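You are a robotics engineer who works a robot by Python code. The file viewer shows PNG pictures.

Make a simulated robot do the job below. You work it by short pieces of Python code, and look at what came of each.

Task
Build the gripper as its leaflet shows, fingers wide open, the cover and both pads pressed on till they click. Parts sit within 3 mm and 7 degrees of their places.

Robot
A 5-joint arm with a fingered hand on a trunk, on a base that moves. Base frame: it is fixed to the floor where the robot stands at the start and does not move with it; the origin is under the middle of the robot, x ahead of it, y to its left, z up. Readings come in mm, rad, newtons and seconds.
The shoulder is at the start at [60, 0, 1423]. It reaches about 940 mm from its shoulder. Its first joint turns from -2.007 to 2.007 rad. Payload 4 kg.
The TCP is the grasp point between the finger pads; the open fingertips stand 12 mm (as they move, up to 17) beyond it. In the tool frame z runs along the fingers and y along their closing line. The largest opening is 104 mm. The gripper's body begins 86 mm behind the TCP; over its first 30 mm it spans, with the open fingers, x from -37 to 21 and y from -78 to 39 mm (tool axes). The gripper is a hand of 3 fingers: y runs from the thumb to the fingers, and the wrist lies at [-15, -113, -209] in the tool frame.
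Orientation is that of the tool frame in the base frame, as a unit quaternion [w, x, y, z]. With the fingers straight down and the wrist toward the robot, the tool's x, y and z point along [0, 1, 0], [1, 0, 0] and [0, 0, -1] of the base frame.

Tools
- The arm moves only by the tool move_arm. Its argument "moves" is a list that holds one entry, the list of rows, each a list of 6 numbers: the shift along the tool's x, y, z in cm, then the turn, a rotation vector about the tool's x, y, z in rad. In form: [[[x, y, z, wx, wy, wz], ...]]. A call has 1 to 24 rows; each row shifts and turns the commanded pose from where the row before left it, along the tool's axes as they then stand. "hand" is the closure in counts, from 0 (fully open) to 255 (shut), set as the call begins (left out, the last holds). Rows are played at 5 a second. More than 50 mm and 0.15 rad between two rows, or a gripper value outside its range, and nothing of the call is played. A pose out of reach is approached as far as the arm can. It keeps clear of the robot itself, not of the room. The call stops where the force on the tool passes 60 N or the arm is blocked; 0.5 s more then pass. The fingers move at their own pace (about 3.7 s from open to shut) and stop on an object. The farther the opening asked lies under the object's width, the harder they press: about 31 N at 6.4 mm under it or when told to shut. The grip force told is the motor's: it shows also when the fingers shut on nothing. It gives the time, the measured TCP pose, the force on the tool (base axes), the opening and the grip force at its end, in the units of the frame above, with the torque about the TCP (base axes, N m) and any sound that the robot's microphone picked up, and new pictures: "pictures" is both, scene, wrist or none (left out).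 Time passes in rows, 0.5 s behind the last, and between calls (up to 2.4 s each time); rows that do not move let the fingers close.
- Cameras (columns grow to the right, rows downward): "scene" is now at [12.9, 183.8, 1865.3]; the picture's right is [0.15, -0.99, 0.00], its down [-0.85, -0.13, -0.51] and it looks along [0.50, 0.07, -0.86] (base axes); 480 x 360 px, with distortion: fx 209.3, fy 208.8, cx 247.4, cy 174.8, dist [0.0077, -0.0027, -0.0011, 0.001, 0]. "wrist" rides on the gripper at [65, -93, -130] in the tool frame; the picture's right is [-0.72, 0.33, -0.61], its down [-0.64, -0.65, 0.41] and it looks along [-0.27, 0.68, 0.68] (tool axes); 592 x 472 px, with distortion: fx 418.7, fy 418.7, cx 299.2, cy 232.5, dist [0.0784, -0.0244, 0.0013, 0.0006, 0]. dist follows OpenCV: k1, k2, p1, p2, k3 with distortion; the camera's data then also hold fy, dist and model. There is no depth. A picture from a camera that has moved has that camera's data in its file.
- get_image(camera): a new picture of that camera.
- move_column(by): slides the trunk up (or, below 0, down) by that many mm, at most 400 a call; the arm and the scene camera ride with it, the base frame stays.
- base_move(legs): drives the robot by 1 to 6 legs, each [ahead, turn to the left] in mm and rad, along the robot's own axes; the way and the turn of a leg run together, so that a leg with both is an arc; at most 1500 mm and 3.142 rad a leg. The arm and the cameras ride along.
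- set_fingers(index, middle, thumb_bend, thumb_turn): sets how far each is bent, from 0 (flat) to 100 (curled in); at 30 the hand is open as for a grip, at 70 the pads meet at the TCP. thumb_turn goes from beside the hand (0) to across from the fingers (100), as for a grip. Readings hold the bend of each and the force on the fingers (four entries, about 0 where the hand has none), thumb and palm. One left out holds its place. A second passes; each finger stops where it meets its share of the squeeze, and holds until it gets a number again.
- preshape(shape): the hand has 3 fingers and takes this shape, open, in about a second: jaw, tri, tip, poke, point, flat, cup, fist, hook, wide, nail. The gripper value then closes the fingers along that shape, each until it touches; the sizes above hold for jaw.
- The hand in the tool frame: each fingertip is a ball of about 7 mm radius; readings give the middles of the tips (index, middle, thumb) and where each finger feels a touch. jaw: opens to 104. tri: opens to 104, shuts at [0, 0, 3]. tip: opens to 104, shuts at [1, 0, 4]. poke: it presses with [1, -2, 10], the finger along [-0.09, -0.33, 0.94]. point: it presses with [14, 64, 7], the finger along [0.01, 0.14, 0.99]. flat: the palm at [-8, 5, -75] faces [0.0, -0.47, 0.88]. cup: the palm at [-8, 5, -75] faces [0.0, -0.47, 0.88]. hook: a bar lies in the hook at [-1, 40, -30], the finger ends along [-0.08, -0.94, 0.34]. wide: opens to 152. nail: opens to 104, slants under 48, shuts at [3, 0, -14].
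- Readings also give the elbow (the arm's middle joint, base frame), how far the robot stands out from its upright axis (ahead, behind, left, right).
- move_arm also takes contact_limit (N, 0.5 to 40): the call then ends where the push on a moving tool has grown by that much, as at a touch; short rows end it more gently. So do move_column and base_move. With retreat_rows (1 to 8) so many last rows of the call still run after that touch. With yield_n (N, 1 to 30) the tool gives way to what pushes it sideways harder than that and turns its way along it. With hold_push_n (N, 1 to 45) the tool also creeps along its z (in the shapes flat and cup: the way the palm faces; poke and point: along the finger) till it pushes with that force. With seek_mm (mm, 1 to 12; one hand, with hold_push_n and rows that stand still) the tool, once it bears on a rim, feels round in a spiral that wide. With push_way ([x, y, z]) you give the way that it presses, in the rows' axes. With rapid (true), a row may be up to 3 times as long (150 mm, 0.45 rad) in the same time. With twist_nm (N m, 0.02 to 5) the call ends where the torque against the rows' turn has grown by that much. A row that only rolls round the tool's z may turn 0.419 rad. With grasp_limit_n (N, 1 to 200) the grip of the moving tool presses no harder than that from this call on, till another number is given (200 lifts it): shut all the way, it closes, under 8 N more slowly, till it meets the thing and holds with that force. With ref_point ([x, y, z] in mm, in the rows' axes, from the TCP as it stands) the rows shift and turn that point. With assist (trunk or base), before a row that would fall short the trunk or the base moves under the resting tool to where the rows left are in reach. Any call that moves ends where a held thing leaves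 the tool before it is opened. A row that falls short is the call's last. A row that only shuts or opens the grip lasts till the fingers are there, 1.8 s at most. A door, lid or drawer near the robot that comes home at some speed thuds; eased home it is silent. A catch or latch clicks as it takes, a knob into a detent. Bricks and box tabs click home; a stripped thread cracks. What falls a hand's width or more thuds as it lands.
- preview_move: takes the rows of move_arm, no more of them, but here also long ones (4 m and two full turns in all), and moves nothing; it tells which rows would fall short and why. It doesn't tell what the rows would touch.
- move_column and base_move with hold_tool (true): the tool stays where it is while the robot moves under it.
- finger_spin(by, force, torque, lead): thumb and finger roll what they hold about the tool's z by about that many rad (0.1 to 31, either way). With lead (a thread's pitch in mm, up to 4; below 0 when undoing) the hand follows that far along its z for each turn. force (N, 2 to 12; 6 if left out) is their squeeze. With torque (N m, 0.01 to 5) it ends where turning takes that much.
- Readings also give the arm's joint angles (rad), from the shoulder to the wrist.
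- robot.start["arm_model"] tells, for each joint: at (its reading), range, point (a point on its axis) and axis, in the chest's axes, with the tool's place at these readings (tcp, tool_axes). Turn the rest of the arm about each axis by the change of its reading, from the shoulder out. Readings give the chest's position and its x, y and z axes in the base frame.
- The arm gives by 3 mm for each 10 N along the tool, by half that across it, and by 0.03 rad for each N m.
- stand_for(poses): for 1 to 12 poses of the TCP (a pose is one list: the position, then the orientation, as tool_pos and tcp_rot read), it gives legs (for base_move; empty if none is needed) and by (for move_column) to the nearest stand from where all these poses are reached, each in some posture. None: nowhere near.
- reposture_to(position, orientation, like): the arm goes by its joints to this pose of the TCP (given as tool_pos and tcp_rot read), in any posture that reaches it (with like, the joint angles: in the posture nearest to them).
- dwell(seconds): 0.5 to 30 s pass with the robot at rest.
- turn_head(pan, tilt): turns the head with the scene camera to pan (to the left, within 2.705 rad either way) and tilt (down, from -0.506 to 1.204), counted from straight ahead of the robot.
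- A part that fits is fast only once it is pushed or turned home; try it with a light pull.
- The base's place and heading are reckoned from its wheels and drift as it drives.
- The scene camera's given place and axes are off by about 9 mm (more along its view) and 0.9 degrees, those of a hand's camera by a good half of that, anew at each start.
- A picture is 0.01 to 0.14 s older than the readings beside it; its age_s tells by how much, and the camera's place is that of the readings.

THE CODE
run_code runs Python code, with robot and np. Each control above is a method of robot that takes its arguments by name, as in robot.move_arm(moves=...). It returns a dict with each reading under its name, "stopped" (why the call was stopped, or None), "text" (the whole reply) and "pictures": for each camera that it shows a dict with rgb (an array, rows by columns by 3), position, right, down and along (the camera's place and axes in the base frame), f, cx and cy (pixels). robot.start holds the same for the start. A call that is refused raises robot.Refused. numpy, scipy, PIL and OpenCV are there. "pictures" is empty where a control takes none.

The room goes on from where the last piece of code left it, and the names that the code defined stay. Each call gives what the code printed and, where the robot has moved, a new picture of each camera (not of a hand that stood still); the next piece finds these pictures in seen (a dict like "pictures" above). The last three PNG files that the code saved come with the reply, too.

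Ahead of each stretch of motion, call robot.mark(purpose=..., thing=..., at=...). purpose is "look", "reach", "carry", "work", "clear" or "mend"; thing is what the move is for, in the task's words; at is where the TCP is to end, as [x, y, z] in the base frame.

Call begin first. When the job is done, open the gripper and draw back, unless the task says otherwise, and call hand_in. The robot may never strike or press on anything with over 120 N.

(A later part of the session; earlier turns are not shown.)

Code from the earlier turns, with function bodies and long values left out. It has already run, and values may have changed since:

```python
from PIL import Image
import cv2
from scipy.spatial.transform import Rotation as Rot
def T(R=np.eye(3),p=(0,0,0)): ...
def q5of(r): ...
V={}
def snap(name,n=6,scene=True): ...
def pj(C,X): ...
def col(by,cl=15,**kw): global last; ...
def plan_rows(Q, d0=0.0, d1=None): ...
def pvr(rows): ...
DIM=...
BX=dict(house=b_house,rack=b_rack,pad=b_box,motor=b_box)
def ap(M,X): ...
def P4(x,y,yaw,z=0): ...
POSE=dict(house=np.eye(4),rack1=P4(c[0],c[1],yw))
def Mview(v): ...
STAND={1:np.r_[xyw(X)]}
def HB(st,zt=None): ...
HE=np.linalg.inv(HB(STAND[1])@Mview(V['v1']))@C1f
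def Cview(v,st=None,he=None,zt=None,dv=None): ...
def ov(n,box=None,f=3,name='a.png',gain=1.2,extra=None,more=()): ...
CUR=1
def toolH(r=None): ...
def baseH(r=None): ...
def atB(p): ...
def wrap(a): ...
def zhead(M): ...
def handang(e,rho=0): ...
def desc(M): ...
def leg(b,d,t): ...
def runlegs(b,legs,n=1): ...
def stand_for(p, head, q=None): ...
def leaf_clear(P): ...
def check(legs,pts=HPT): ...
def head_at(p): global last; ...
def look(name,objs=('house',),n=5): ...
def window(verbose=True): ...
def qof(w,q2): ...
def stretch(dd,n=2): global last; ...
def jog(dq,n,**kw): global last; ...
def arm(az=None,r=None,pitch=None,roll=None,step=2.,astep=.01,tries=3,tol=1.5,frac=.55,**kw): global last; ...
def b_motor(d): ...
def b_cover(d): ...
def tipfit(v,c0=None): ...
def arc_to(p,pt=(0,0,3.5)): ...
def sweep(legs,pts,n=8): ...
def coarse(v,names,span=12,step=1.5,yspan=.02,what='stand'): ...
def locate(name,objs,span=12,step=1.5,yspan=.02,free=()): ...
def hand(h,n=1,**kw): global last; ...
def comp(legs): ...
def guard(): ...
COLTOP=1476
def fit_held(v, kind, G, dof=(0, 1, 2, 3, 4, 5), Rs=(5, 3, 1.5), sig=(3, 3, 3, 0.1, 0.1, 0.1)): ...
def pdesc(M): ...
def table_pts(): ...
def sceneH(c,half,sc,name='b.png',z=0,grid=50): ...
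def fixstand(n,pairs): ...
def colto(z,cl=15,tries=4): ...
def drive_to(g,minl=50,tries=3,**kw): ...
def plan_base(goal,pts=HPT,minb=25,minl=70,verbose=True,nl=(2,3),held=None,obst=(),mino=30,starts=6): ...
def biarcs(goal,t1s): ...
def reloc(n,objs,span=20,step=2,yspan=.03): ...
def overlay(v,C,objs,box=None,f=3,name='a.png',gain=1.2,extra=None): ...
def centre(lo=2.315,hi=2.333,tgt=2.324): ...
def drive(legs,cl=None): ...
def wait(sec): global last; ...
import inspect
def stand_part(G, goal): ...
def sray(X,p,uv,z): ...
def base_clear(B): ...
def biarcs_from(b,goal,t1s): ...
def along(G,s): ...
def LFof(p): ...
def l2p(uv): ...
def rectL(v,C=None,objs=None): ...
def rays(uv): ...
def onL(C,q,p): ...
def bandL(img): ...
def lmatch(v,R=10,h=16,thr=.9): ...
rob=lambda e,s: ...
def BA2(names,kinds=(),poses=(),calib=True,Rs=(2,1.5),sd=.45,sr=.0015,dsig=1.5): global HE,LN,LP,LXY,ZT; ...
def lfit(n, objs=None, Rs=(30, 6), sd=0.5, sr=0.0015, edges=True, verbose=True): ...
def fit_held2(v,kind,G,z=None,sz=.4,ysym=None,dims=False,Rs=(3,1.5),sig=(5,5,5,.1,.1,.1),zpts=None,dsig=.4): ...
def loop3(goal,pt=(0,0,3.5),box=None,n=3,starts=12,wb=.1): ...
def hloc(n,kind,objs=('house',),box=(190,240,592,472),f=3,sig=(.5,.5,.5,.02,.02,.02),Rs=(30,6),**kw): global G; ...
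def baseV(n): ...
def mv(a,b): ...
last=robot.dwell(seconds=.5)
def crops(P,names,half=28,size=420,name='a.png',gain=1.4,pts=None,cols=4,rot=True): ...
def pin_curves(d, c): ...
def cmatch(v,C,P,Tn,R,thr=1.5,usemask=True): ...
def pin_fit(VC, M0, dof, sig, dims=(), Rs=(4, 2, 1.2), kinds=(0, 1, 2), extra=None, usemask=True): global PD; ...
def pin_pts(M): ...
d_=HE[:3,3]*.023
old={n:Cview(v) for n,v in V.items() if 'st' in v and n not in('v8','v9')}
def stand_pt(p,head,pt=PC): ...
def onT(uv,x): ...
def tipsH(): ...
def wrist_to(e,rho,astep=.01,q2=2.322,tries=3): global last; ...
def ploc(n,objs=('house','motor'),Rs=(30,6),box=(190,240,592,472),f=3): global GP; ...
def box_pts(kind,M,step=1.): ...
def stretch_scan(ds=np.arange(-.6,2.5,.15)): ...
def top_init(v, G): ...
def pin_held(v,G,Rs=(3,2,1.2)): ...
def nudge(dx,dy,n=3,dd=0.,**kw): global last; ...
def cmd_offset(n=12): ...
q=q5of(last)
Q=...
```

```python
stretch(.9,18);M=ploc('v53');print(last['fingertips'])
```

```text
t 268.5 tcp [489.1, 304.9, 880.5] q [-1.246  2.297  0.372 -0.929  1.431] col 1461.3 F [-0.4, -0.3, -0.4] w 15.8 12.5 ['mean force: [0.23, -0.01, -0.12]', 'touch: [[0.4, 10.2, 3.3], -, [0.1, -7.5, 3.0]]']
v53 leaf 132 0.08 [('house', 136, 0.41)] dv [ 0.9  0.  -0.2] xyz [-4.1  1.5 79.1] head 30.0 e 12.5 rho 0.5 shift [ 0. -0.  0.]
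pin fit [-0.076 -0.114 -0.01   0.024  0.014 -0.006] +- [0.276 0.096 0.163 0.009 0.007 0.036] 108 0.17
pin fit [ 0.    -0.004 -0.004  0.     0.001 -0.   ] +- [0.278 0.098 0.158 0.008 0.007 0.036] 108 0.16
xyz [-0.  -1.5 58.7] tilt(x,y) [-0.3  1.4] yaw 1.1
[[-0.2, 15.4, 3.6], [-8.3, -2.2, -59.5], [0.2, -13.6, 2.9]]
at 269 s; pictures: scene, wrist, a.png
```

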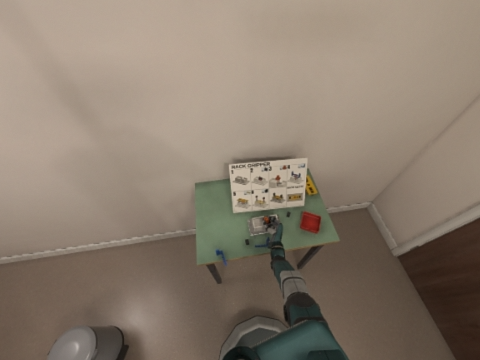

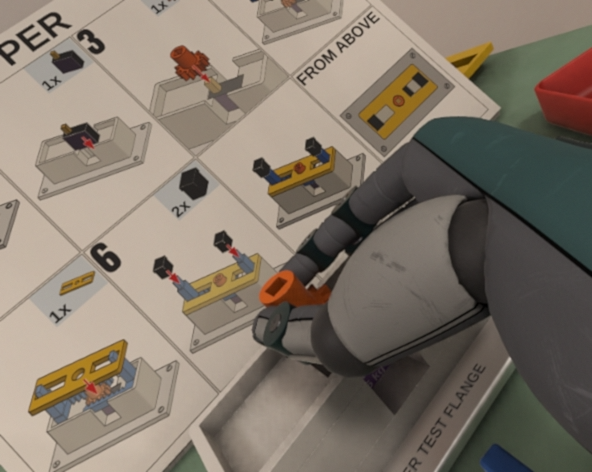

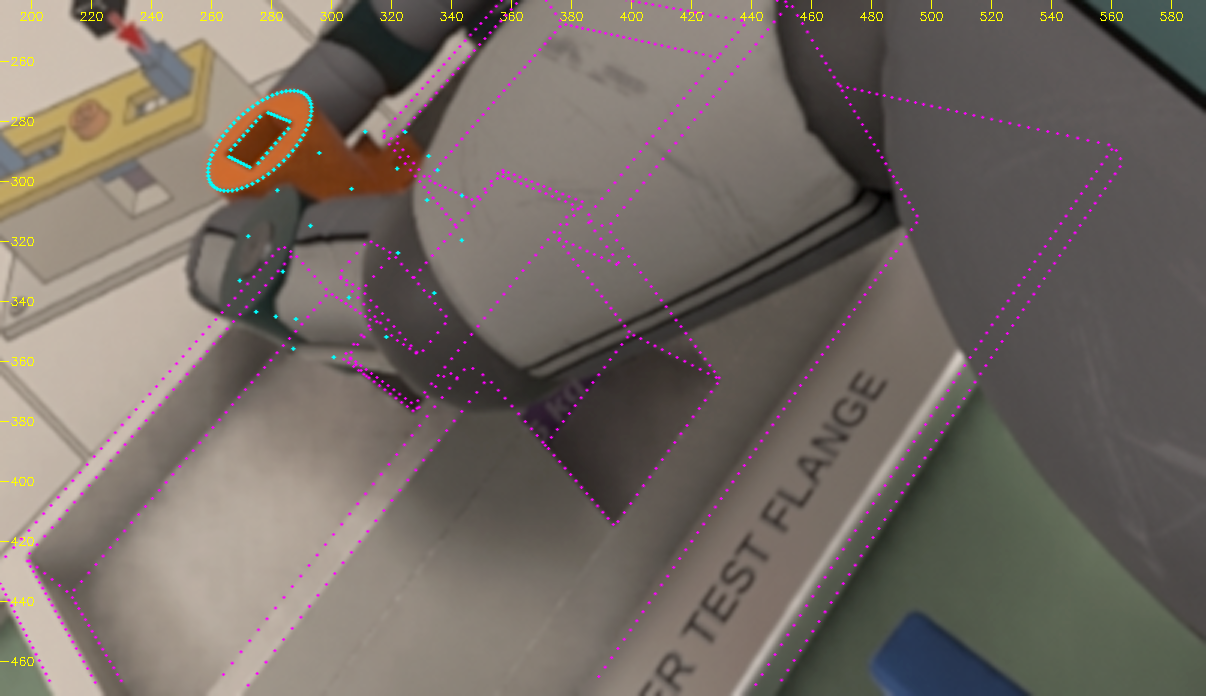

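```python
nudge(.3,1.4,1,.18);cmd_offset(20)
stretch(.18,1);cmd_offset(20)
M=ploc('v53');print(last['fingertips'])
q=q5of(last)
def kscan(ks=np.arange(-.016,.024,.002)):
    q=q5of(last);s=''.join('#' if pvr(plan_rows([q+np.array([0,k,-k*1.96,k*.96+.045,0])])) else '.' for k in ks);ok=[k for k,c in zip(ks,s) if c=='.'];print('q2',q[1],s,(round(min(ok),3),round(max(ok),3)) if ok else None)
kscan()
```

```text
nudge [-0.002 -0.   ] dz -0.1
t 268.8 tcp [489.1, 304.9, 880.5] q [-1.246  2.297  0.372 -0.929  1.431] col 1461.3 F [0.0, -0.6, -0.5] w 15.8 12.4 ['touch: [[0.2, 9.7, 2.9], -, [0.2, -6.6, 3.1]]']
cmd-meas (H) [-0.97  0.21 -0.37] stretch -0.31
t 269.1 tcp [489.1, 304.9, 880.5] q [-1.246  2.297  0.372 -0.929  1.431] col 1461.3 F [-0.1, -0.2, -0.4] w 15.8 11.5 ['touch: [[0.1, 9.6, 3.4], -, [-0.1, -7.7, 3.4]]']
cmd-meas (H) [-0.94 -0.07 -0.24] stretch -0.37
v53 leaf 132 0.07 [('house', 135, 0.41)] dv [ 0.9  0.  -0.2] xyz [-4.2  1.5 79.1] head 30.0 e 12.5 rho 0.5 shift [-0.  0. -0.]
pin fit [-0.04  -0.268  0.027  0.    -0.001 -0.004] +- [0.278 0.098 0.157 0.008 0.007 0.037] 108 0.16
pin fit [-0.006  0.006  0.004  0.001  0.    -0.004] +- [0.278 0.097 0.157 0.008 0.007 0.037] 108 0.16
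xyz [-0.  -1.5 58.7] tilt(x,y) [-0.3  1.4] yaw 0.7
[[-0.2, 15.4, 3.6], [-8.3, -2.2, -59.5], [0.2, -13.6, 2.9]]
q2 2.297 #######....######### (np.float64(-0.002), np.float64(0.004))
at 269 s; pictures: scene, wrist, a.png
```

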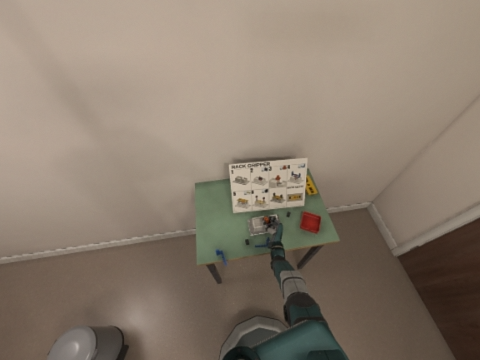

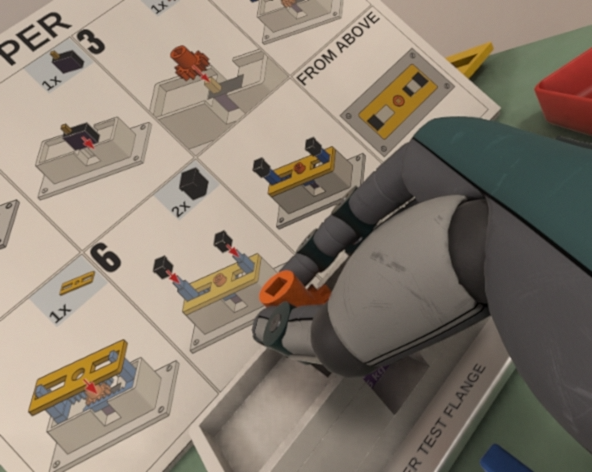

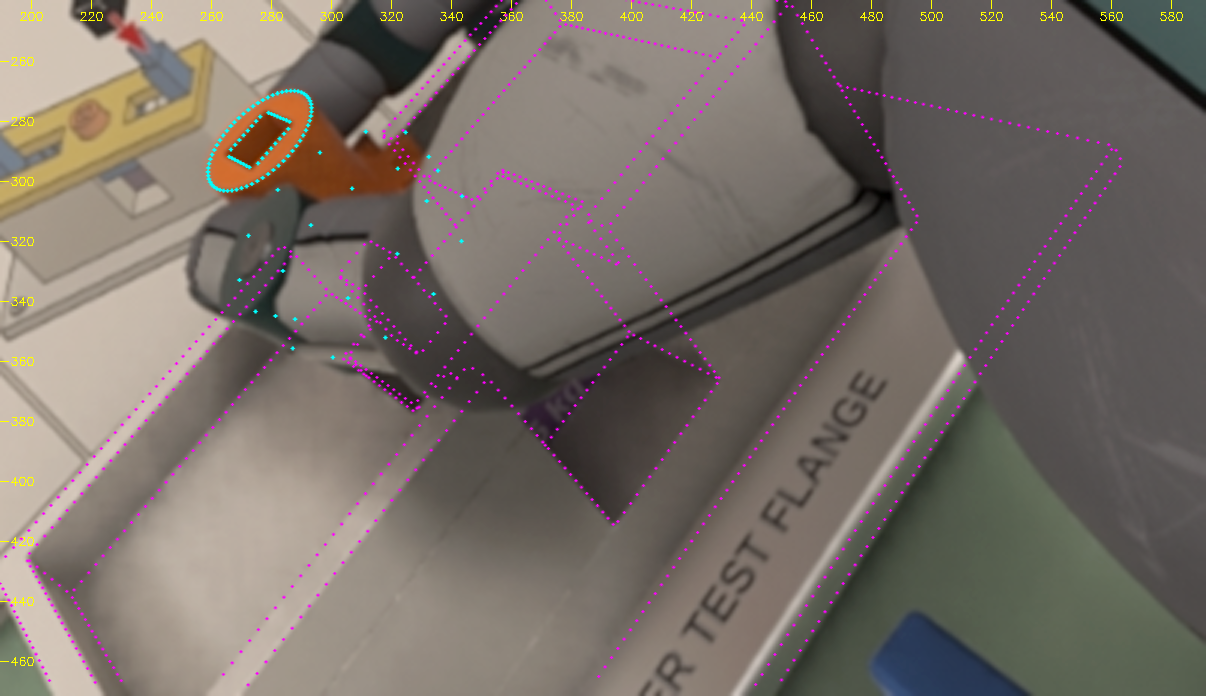

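```python
col(-12,1.5);M=ploc('v54');print(last['fingertips']);kscan()
```

```text
t 270.3 tcp [489.2, 306.0, 866.4] q [-1.246  2.309  0.346 -0.916  1.431] col 1450.0 F [0.5, -0.2, -0.2] w 15.8 11.9 ['touch: [[-0.6, 9.8, 2.7], -, [-0.5, -6.9, 3.5]]']
v54 leaf 132 0.08 [('house', 147, 0.46), ('motor', 7, 0.51)] dv [-0.2 -0.   0. ] xyz [-3.8  1.9 67. ] head 30.0 e 12.5 rho 0.5 shift [ 0.9 -1.3  0.8]
pin fit [-0.033 -0.241  0.033  0.002 -0.002 -0.002] +- [0.279 0.099 0.158 0.009 0.007 0.037] 105 0.18
pin fit [-0.003  0.004  0.003  0.     0.    -0.002] +- [0.279 0.099 0.159 0.009 0.007 0.037] 106 0.18
xyz [ 0.4 -1.  46.5] tilt(x,y) [-0.5  1.2] yaw 0.5
[[-0.2, 15.4, 3.6], [-8.3, -2.2, -59.5], [0.2, -13.6, 2.9]]
q2 2.309 #######......####### (np.float64(-0.002), np.float64(0.008))
at 270 s; pictures: scene, wrist, a.png
```

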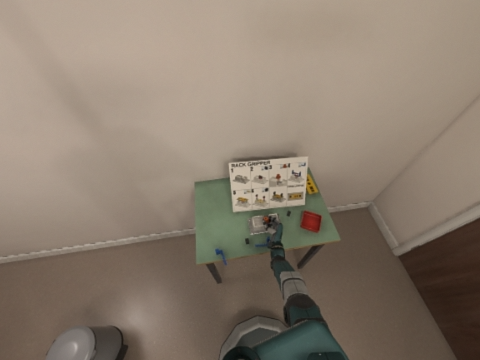

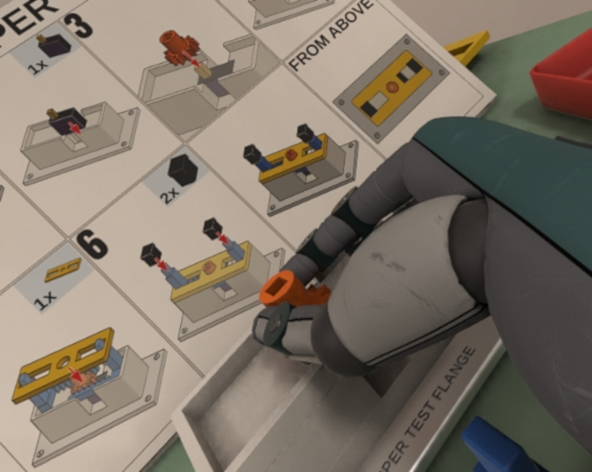

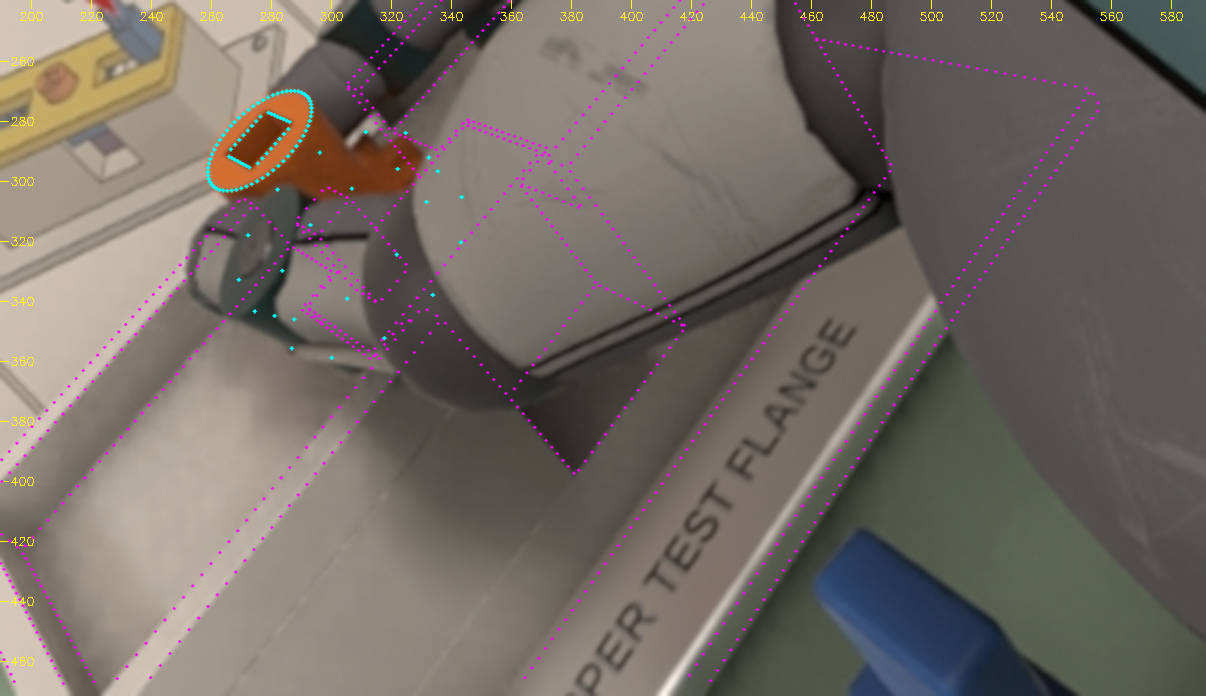

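```python
col(-4.5,2);M=ploc('v55')
robot.mark(purpose='clear',thing='pinion',at=atB([-4,2,93]))
hand(165,1);kscan()
v=look('v56',['house']);lfit('v56')
PIN=pin_fit([(v,Cview(v))],P4(*M[:2,3],0,42.4),(0,1,2,5),(2,2,.3,.1),usemask=False);print(pdesc(PIN))
ov('v56',(230,250,350,370),8,'a.png',1.4,extra=pin_pts(PIN))
```

```text
t 271.4 tcp [490.9, 304.8, 864.1] q [-1.246  2.3    0.363 -0.922  1.428] col 1446.3 F [-0.1, -0.2, 3.8] w 15.8 12.2 ['touch: [[0.5, 9.9, 2.7], [-14.1, 24.3, -35.3], [0.0, -7.1, 3.1]]', 'stopped: the force on the tool changed by as much as was asked; the commanded pose is now the measured one']
v55 leaf 127 0.07 [('house', 150, 0.45), ('motor', 9, 0.73)] dv [ 0.2  0.  -0. ] xyz [-3.6  1.6 63.7] head 30.1 e 12.7 rho 0.5 shift [ 0.3  0.8 -0.3]
pin fit [-0.039 -0.252  0.009  0.003  0.003  0.005] +- [0.279 0.098 0.159 0.009 0.007 0.037] 105 0.16
pin fit [ 0.001  0.007 -0.001 -0.    -0.    -0.003] +- [0.279 0.101 0.158 0.009 0.007 0.037] 105 0.18
xyz [ 0.5 -1.2 43.2] tilt(x,y) [-0.2  1.2] yaw 0.7
t 272.7 tcp [490.8, 304.6, 864.3] q [-1.246  2.299  0.363 -0.922  1.429] col 1446.3 F [-1.2, -0.1, 4.1] w 38.7 0.0 ['mean force: [-0.83, 0.23, 2.78]', 'touch: [-, [-16.3, 8.4, -27.8], -]']
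   [[0.2, 26.3, 3.7], [-8.8, -4.3, -44.8], [0.3, -25.8, 3.3]] [0.0, 3.7, 0.0, 0.0, 0.0, 0.0]
q2 2.299 ########.....####### (np.float64(0.0), np.float64(0.008))
v56 leaf 126 0.07 [('house', 151, 0.46)] dv [-0.5 -0.   0.1] xyz [-3.8  1.5 63.9] head 30.0 e 12.7 rho 0.5 shift [-0.6 -0.2 -0.2]
pin fit [ 1.2   -0.154 -0.055  0.017] +- [0.481 0.102 0.26  0.038] 102 0.25
xyz [ 1.7 -1.4 42.3] tilt(x,y) [0. 0.] yaw 1.0
at 273 s; pictures: scene, wrist, a.png
```

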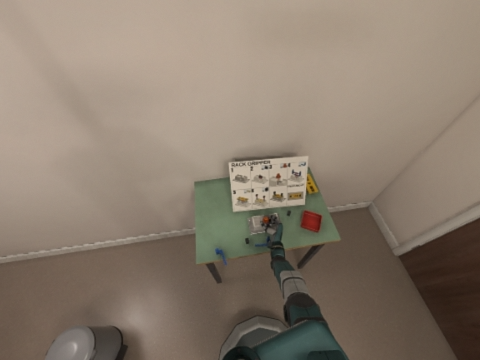

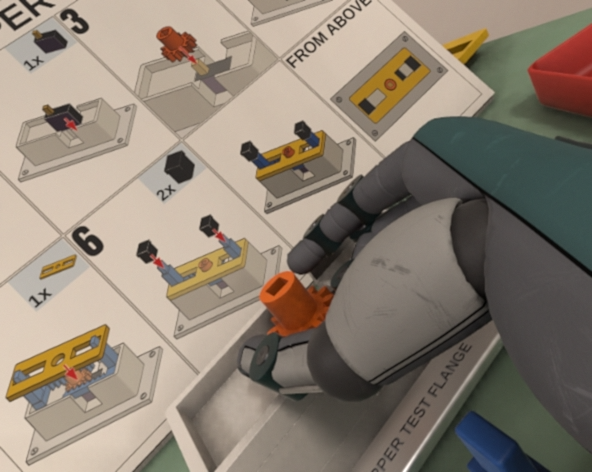

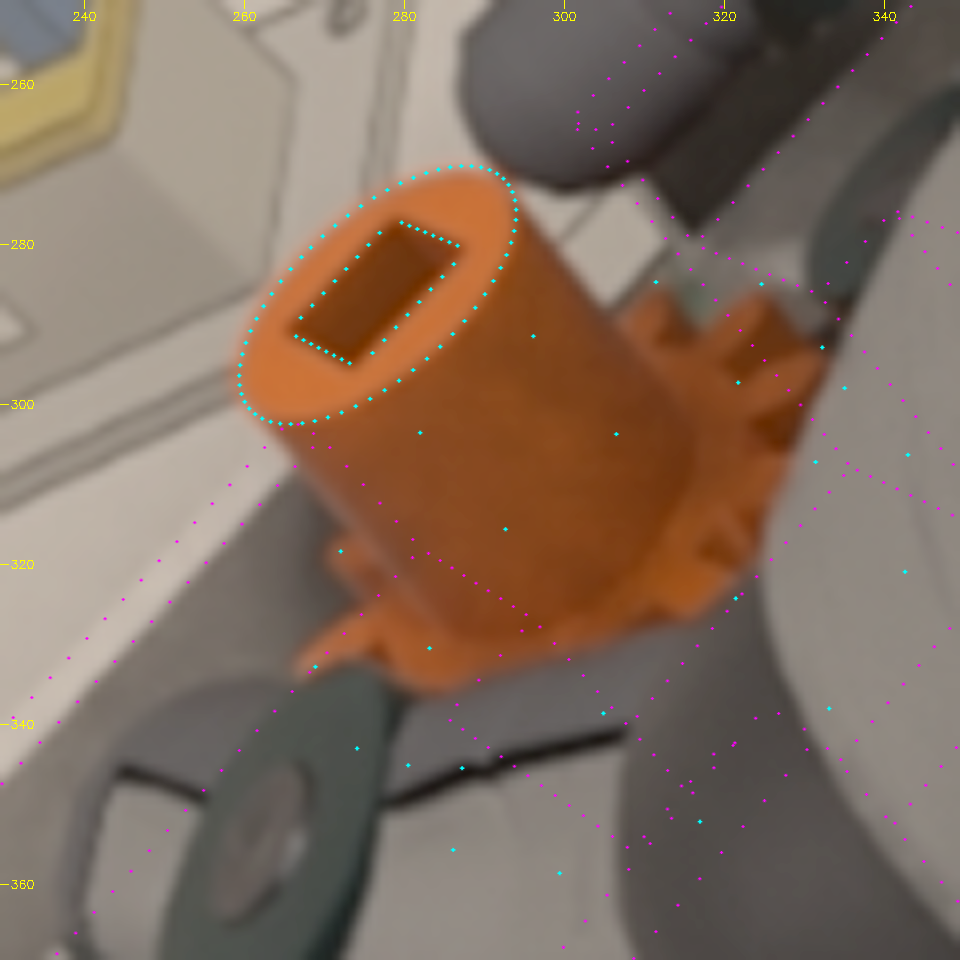

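```python
PIN=P4(.4,-1.1,np.radians(1),43.1)
col(COLTOP-last['chest position'][2],15);kscan()
```

```text
t 275.0 tcp [490.0, 304.6, 894.1] q [-1.246  2.307  0.347 -0.916  1.431] col 1477.1 F [0.4, -0.5, -0.4] w 38.9 0.1 []
q2 2.307 ########......###### (np.float64(0.0), np.float64(0.01))
at 275 s; pictures: scene, wrist
```

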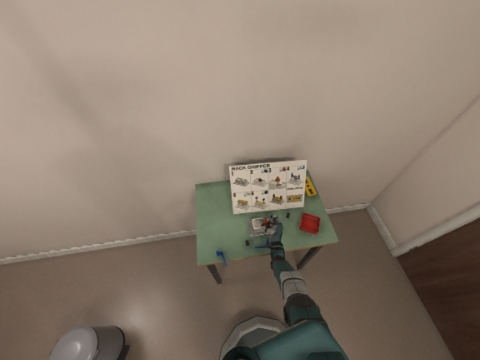

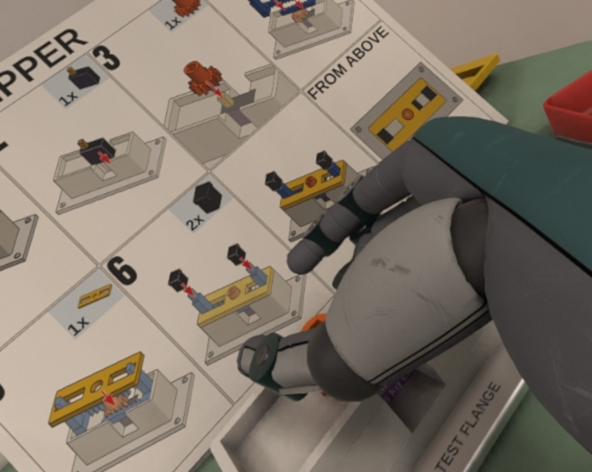

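```python
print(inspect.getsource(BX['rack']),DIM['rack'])
v=look('v57',['house']);lfit('v57')
crops(ap(POSE['rack1'],[-8,30,22])[0],['v1','v3','v5','v7'],half=55,size=850,cols=2,gain=1.5,pts=box_pts('rack',POSE['rack1'],2))
```

```text
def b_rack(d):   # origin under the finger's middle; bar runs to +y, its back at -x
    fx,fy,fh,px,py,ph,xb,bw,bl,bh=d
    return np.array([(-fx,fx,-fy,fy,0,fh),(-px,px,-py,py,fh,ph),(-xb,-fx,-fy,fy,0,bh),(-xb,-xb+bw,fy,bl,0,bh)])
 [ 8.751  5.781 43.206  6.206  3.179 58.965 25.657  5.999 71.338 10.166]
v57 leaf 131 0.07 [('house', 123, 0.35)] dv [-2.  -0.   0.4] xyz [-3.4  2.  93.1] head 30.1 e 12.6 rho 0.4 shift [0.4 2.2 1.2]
at 275 s; pictures: a.png
```

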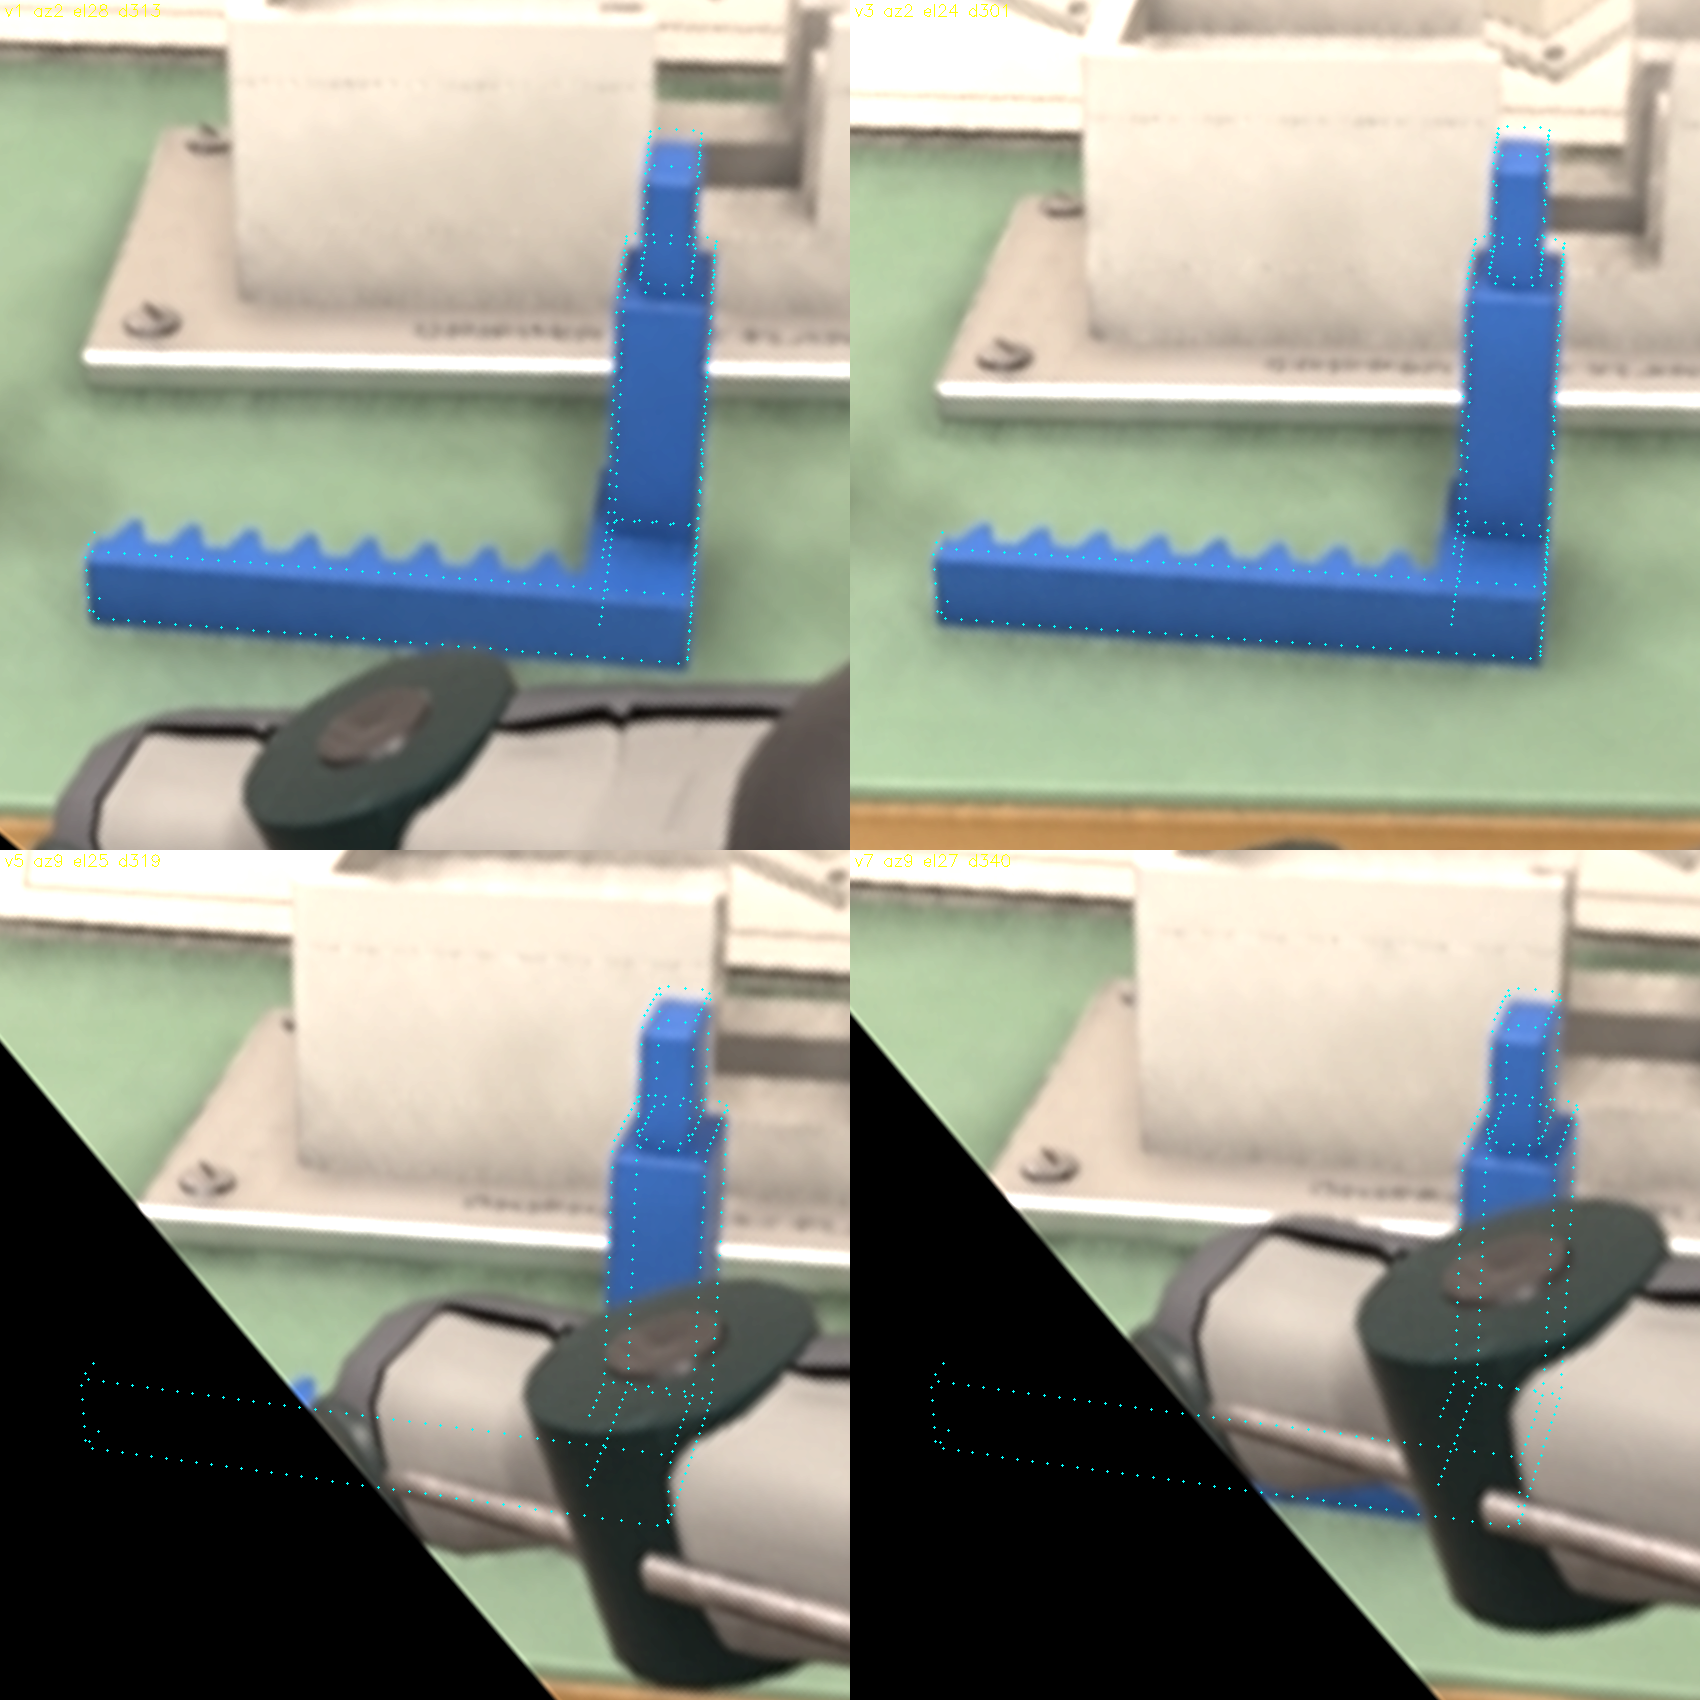

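```python
dz=(toolH()[:3,:3]@d_)[2];dz=1.91
for n in old:
    v=V[n];X=np.linalg.inv(HB(STAND[v['st']])@Mview(v))@T(p=(0,0,dz))@old[n]@np.linalg.inv(HE);v['dv']=np.r_[X[:3,3],Rot.from_matrix(X[:3,:3]).as_rotvec()]
print([(n,np.median(abs(pj(Cview(V[n]),LXY[V[n]['L']['I']])-V[n]['L']['u'])).round(2)) for n in ('v1','v5','v22','v34','v43','v44','v50')])
ims=[np.clip(V[n]['w']['rgb']*1.3,0,255).astype(np.uint8) for n in ('v19','v20','v21','v22','v23','v24','v25','v26','v27')]
Image.fromarray(np.vstack([np.hstack(ims[i:i+3]) for i in (0,3,6)])).save('a.png')
```

```text
[('v1', np.float64(0.04)), ('v5', np.float64(0.04)), ('v22', np.float64(0.5)), ('v34', np.float64(0.05)), ('v43', np.float64(0.05)), ('v44', np.float64(0.06)), ('v50', np.float64(2.26))]
at 275 s; pictures: a.png
```

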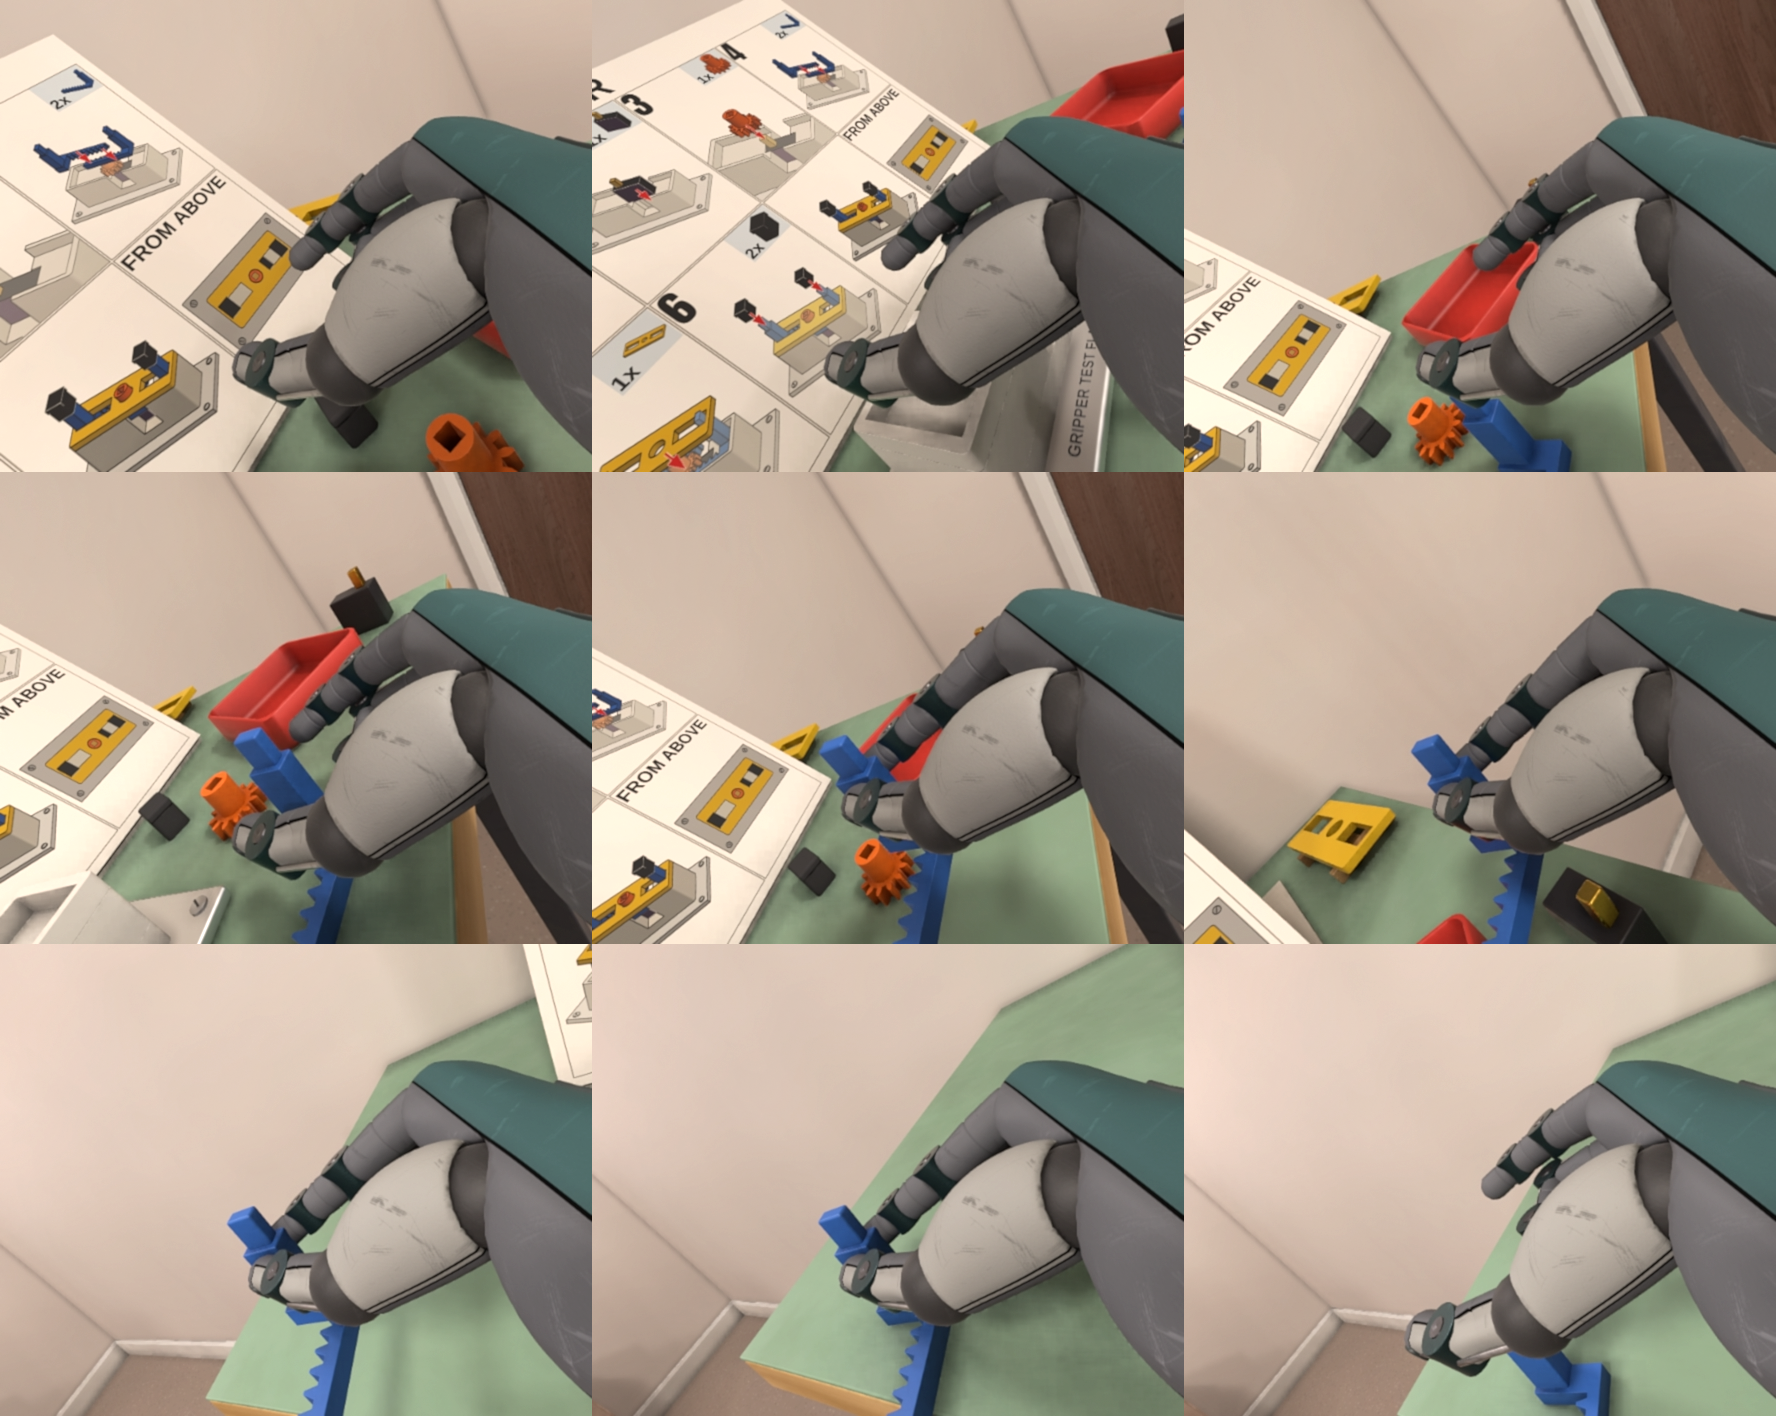

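```python
def look(name,objs=('house',),n=5):
    global CUR
    k=max(STAND)+1;STAND[k]=STAND[CUR].copy();CUR=k
    v=snap(name,n,scene=False);v.update(st=CUR,dv=np.zeros(6),objs=list(objs));return v
for n,v in V.items():
    if 'st' in v and int(n[1:])>=19 and n not in ('v29','v30','v32','v33','v57'):
        k=max(STAND)+1;STAND[k]=STAND[v['st']].copy();v['st']=k
for n in ('v20','v21','v22','v23','v38','v42','v43','v45','v46','v47','v50','v54','v56'): lfit(n,[o for o in V[n]['objs'] if o=='house'])
a=cv2.resize(V['v21']['w']['rgb'][380:472,260:400],None,fx=6,fy=6,interpolation=cv2.INTER_CUBIC);b=cv2.resize(V['v27']['w']['rgb'][380:472,310:450],None,fx=6,fy=6,interpolation=cv2.INTER_CUBIC)
c=cv2.resize(V['v26']['w']['rgb'][350:472,260:400],None,fx=6,fy=6,interpolation=cv2.INTER_CUBIC);d=cv2.resize(V['v22']['w']['rgb'][350:472,260:400],None,fx=6,fy=6,interpolation=cv2.INTER_CUBIC)
Image.fromarray(np.clip(np.vstack([np.hstack([a,b]),np.hstack([c,d])])*1.9,0,255).astype(np.uint8)).save('a.png')
```

```text
v20 leaf 135 0.05 [] dv [-0.5 -0.   0.1] xyz [10.1 30.5 87.2] head 6.5 e 12.3 rho 3.4 shift [-12.3   5.1  13.8]
v21 leaf 19 0.05 [] dv [-0. -0.  0.] xyz [-119.1 -125.4   94.7] head -10.6 e 12.2 rho 3.4 shift [ 0.  -0.   0.1]
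v22 leaf 17 0.05 [('house', 110, 0.19)] dv [ 0.7  0.  -0.2] xyz [ -96.8 -112.9   35.4] head -7.1 e 12.2 rho 3.4 shift [-0.1  0.7 -0.2]
v23 leaf 34 0.04 [] dv [-0.4 -0.   0.1] xyz [ -96.2 -113.8   94.9] head -7.1 e 12.3 rho 3.4 shift [ 0.  0. -0.]
v38 leaf 108 0.06 [('house', 136, 0.31)] dv [ 1.5  0.1 -0.3] xyz [ -3.3 -12.3  81.8] head -2.2 e 12.4 rho 3.3 shift [-0.2 -0.6  0.5]
v42 leaf 105 0.06 [('house', 131, 0.3)] dv [ 0.8  0.  -0.2] xyz [-5.1 -9.5 62.7] head -2.2 e 12.3 rho 3.3 shift [ 0.4 -1.1 -0.9]
v43 leaf 111 0.05 [('house', 162, 0.25)] dv [-0.4 -0.   0.1] xyz [-5.  -9.1 97.3] head -2.1 e 12.3 rho 3.3 shift [ 0. -0.  0.]
v45 leaf 29 0.08 [] dv [ 1.5  0.1 -0.3] xyz [ -32.7 -140.4   37.5] head 2.3 e 12.3 rho 3.2 shift [ 1.3 -0.9  0.2]
v46 leaf 21 0.06 [] dv [ 0.6  0.  -0.1] xyz [ -32.8 -140.5   19.5] head 2.3 e 12.3 rho 3.2 shift [1.  0.4 0.6]
v47 leaf 21 0.05 [] dv [ 0.7  0.  -0.1] xyz [ -32.7 -140.7   19.6] head 2.3 e 12.3 rho 3.2 shift [1.1 0.3 0.8]
v50 leaf 127 0.06 [('house', 137, 0.34)] dv [ 1.5  0.  -0.3] xyz [-4.8  4.2 93.3] head 30.2 e 12.5 rho 0.5 shift [ 0.3 -2.5 -0.5]
v54 leaf 132 0.08 [('house', 148, 0.47)] dv [-0.2 -0.   0. ] xyz [-3.8  1.9 67. ] head 30.0 e 12.5 rho 0.5 shift [-0.1 -2.9 -0.7]
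v56 leaf 126 0.07 [('house', 152, 0.45)] dv [-0.5 -0.   0.1] xyz [-3.8  1.5 63.9] head 30.0 e 12.7 rho 0.5 shift [-0.4 -2.2 -1.2]
at 275 s; pictures: a.png
```

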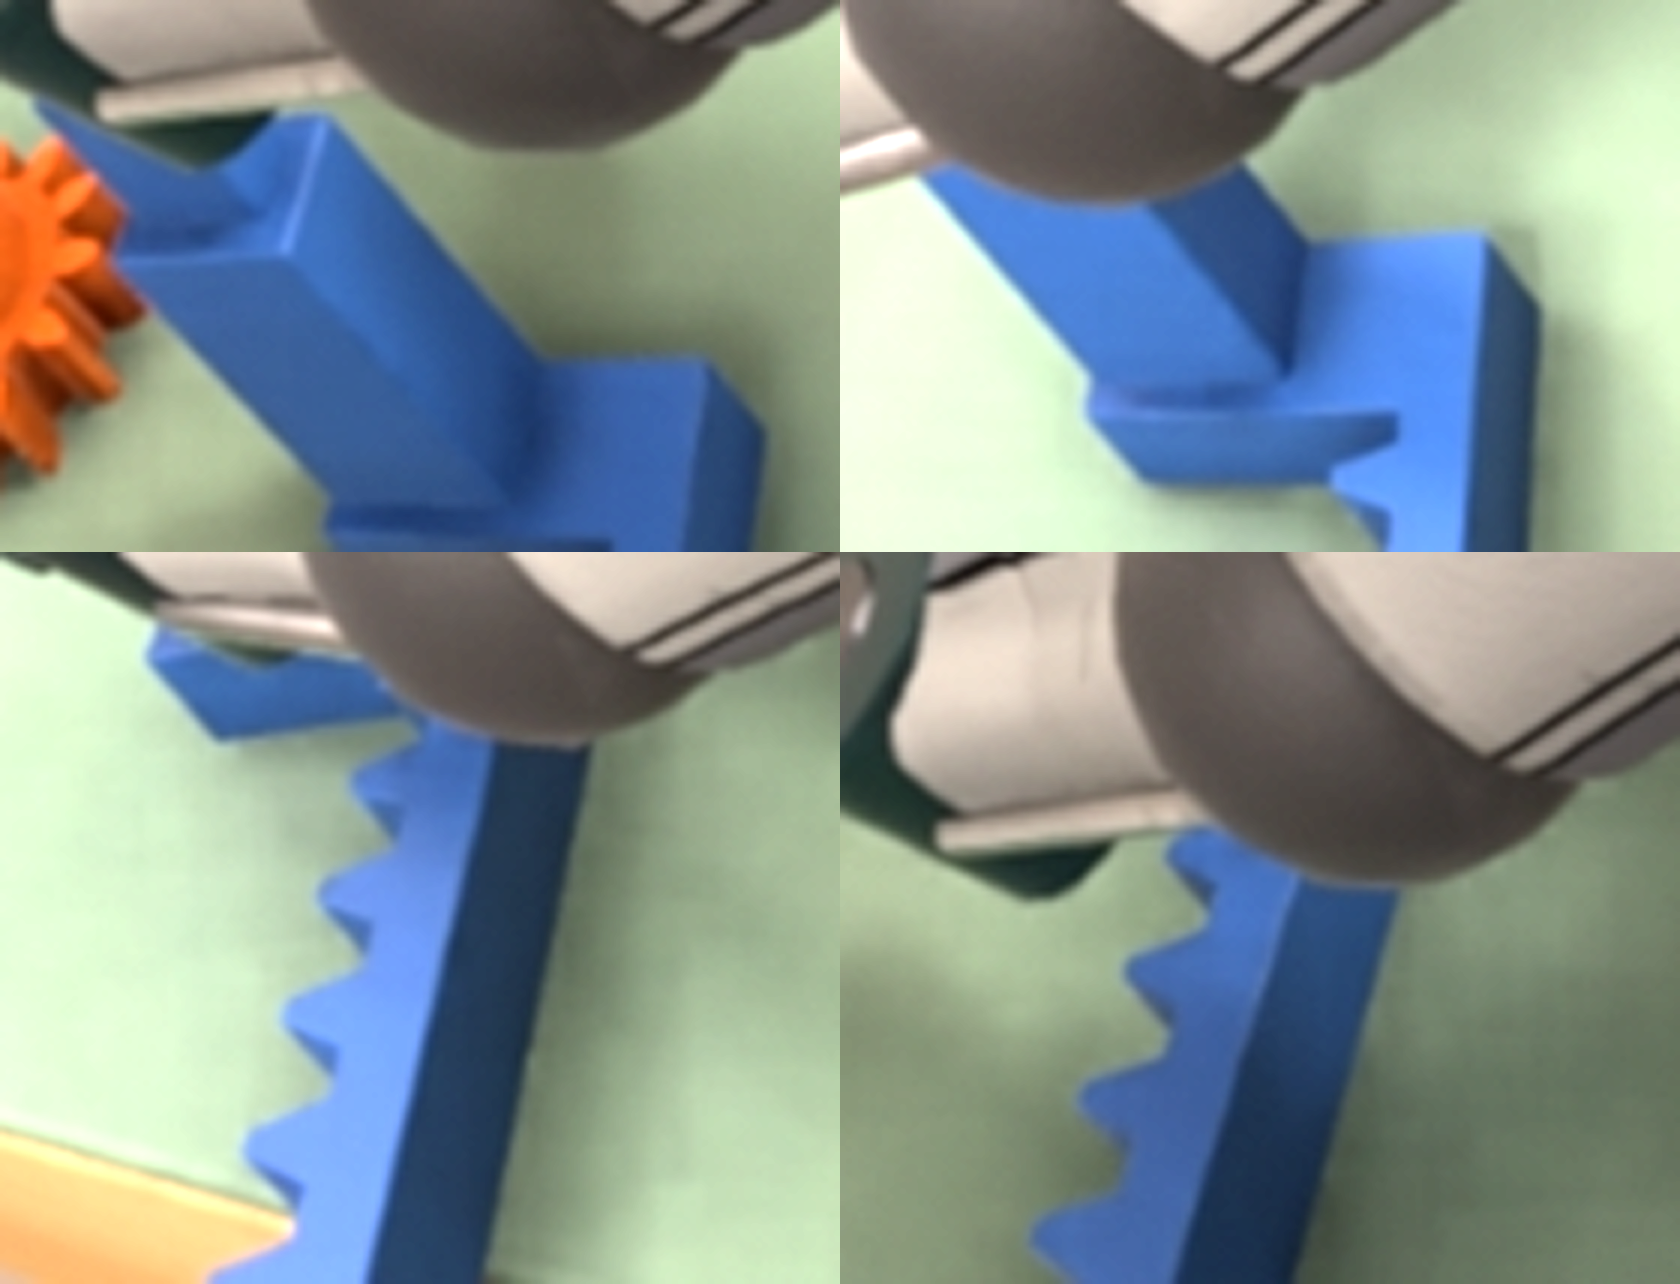

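```python
def b_rack(d):
    fx,fy,fh,px,py,ph,xb,fl_,bl,bh=d
    return np.array([(-fx,fx,-fy,fy,bh,fh),(-px,px,-py,py,fh,ph),(-xb,fx,-fy,fl_,0,bh),(-xb,-xb+5.7,fl_,bl,0,bh)])
BX['rack']=b_rack;DIM['rack']=np.array([8.5,5.7,43.4,6.3,3.2,59,23.6,8.7,71.3,9.5])
```

```text
at 275 s; pictures: none, as the robot has not moved
```

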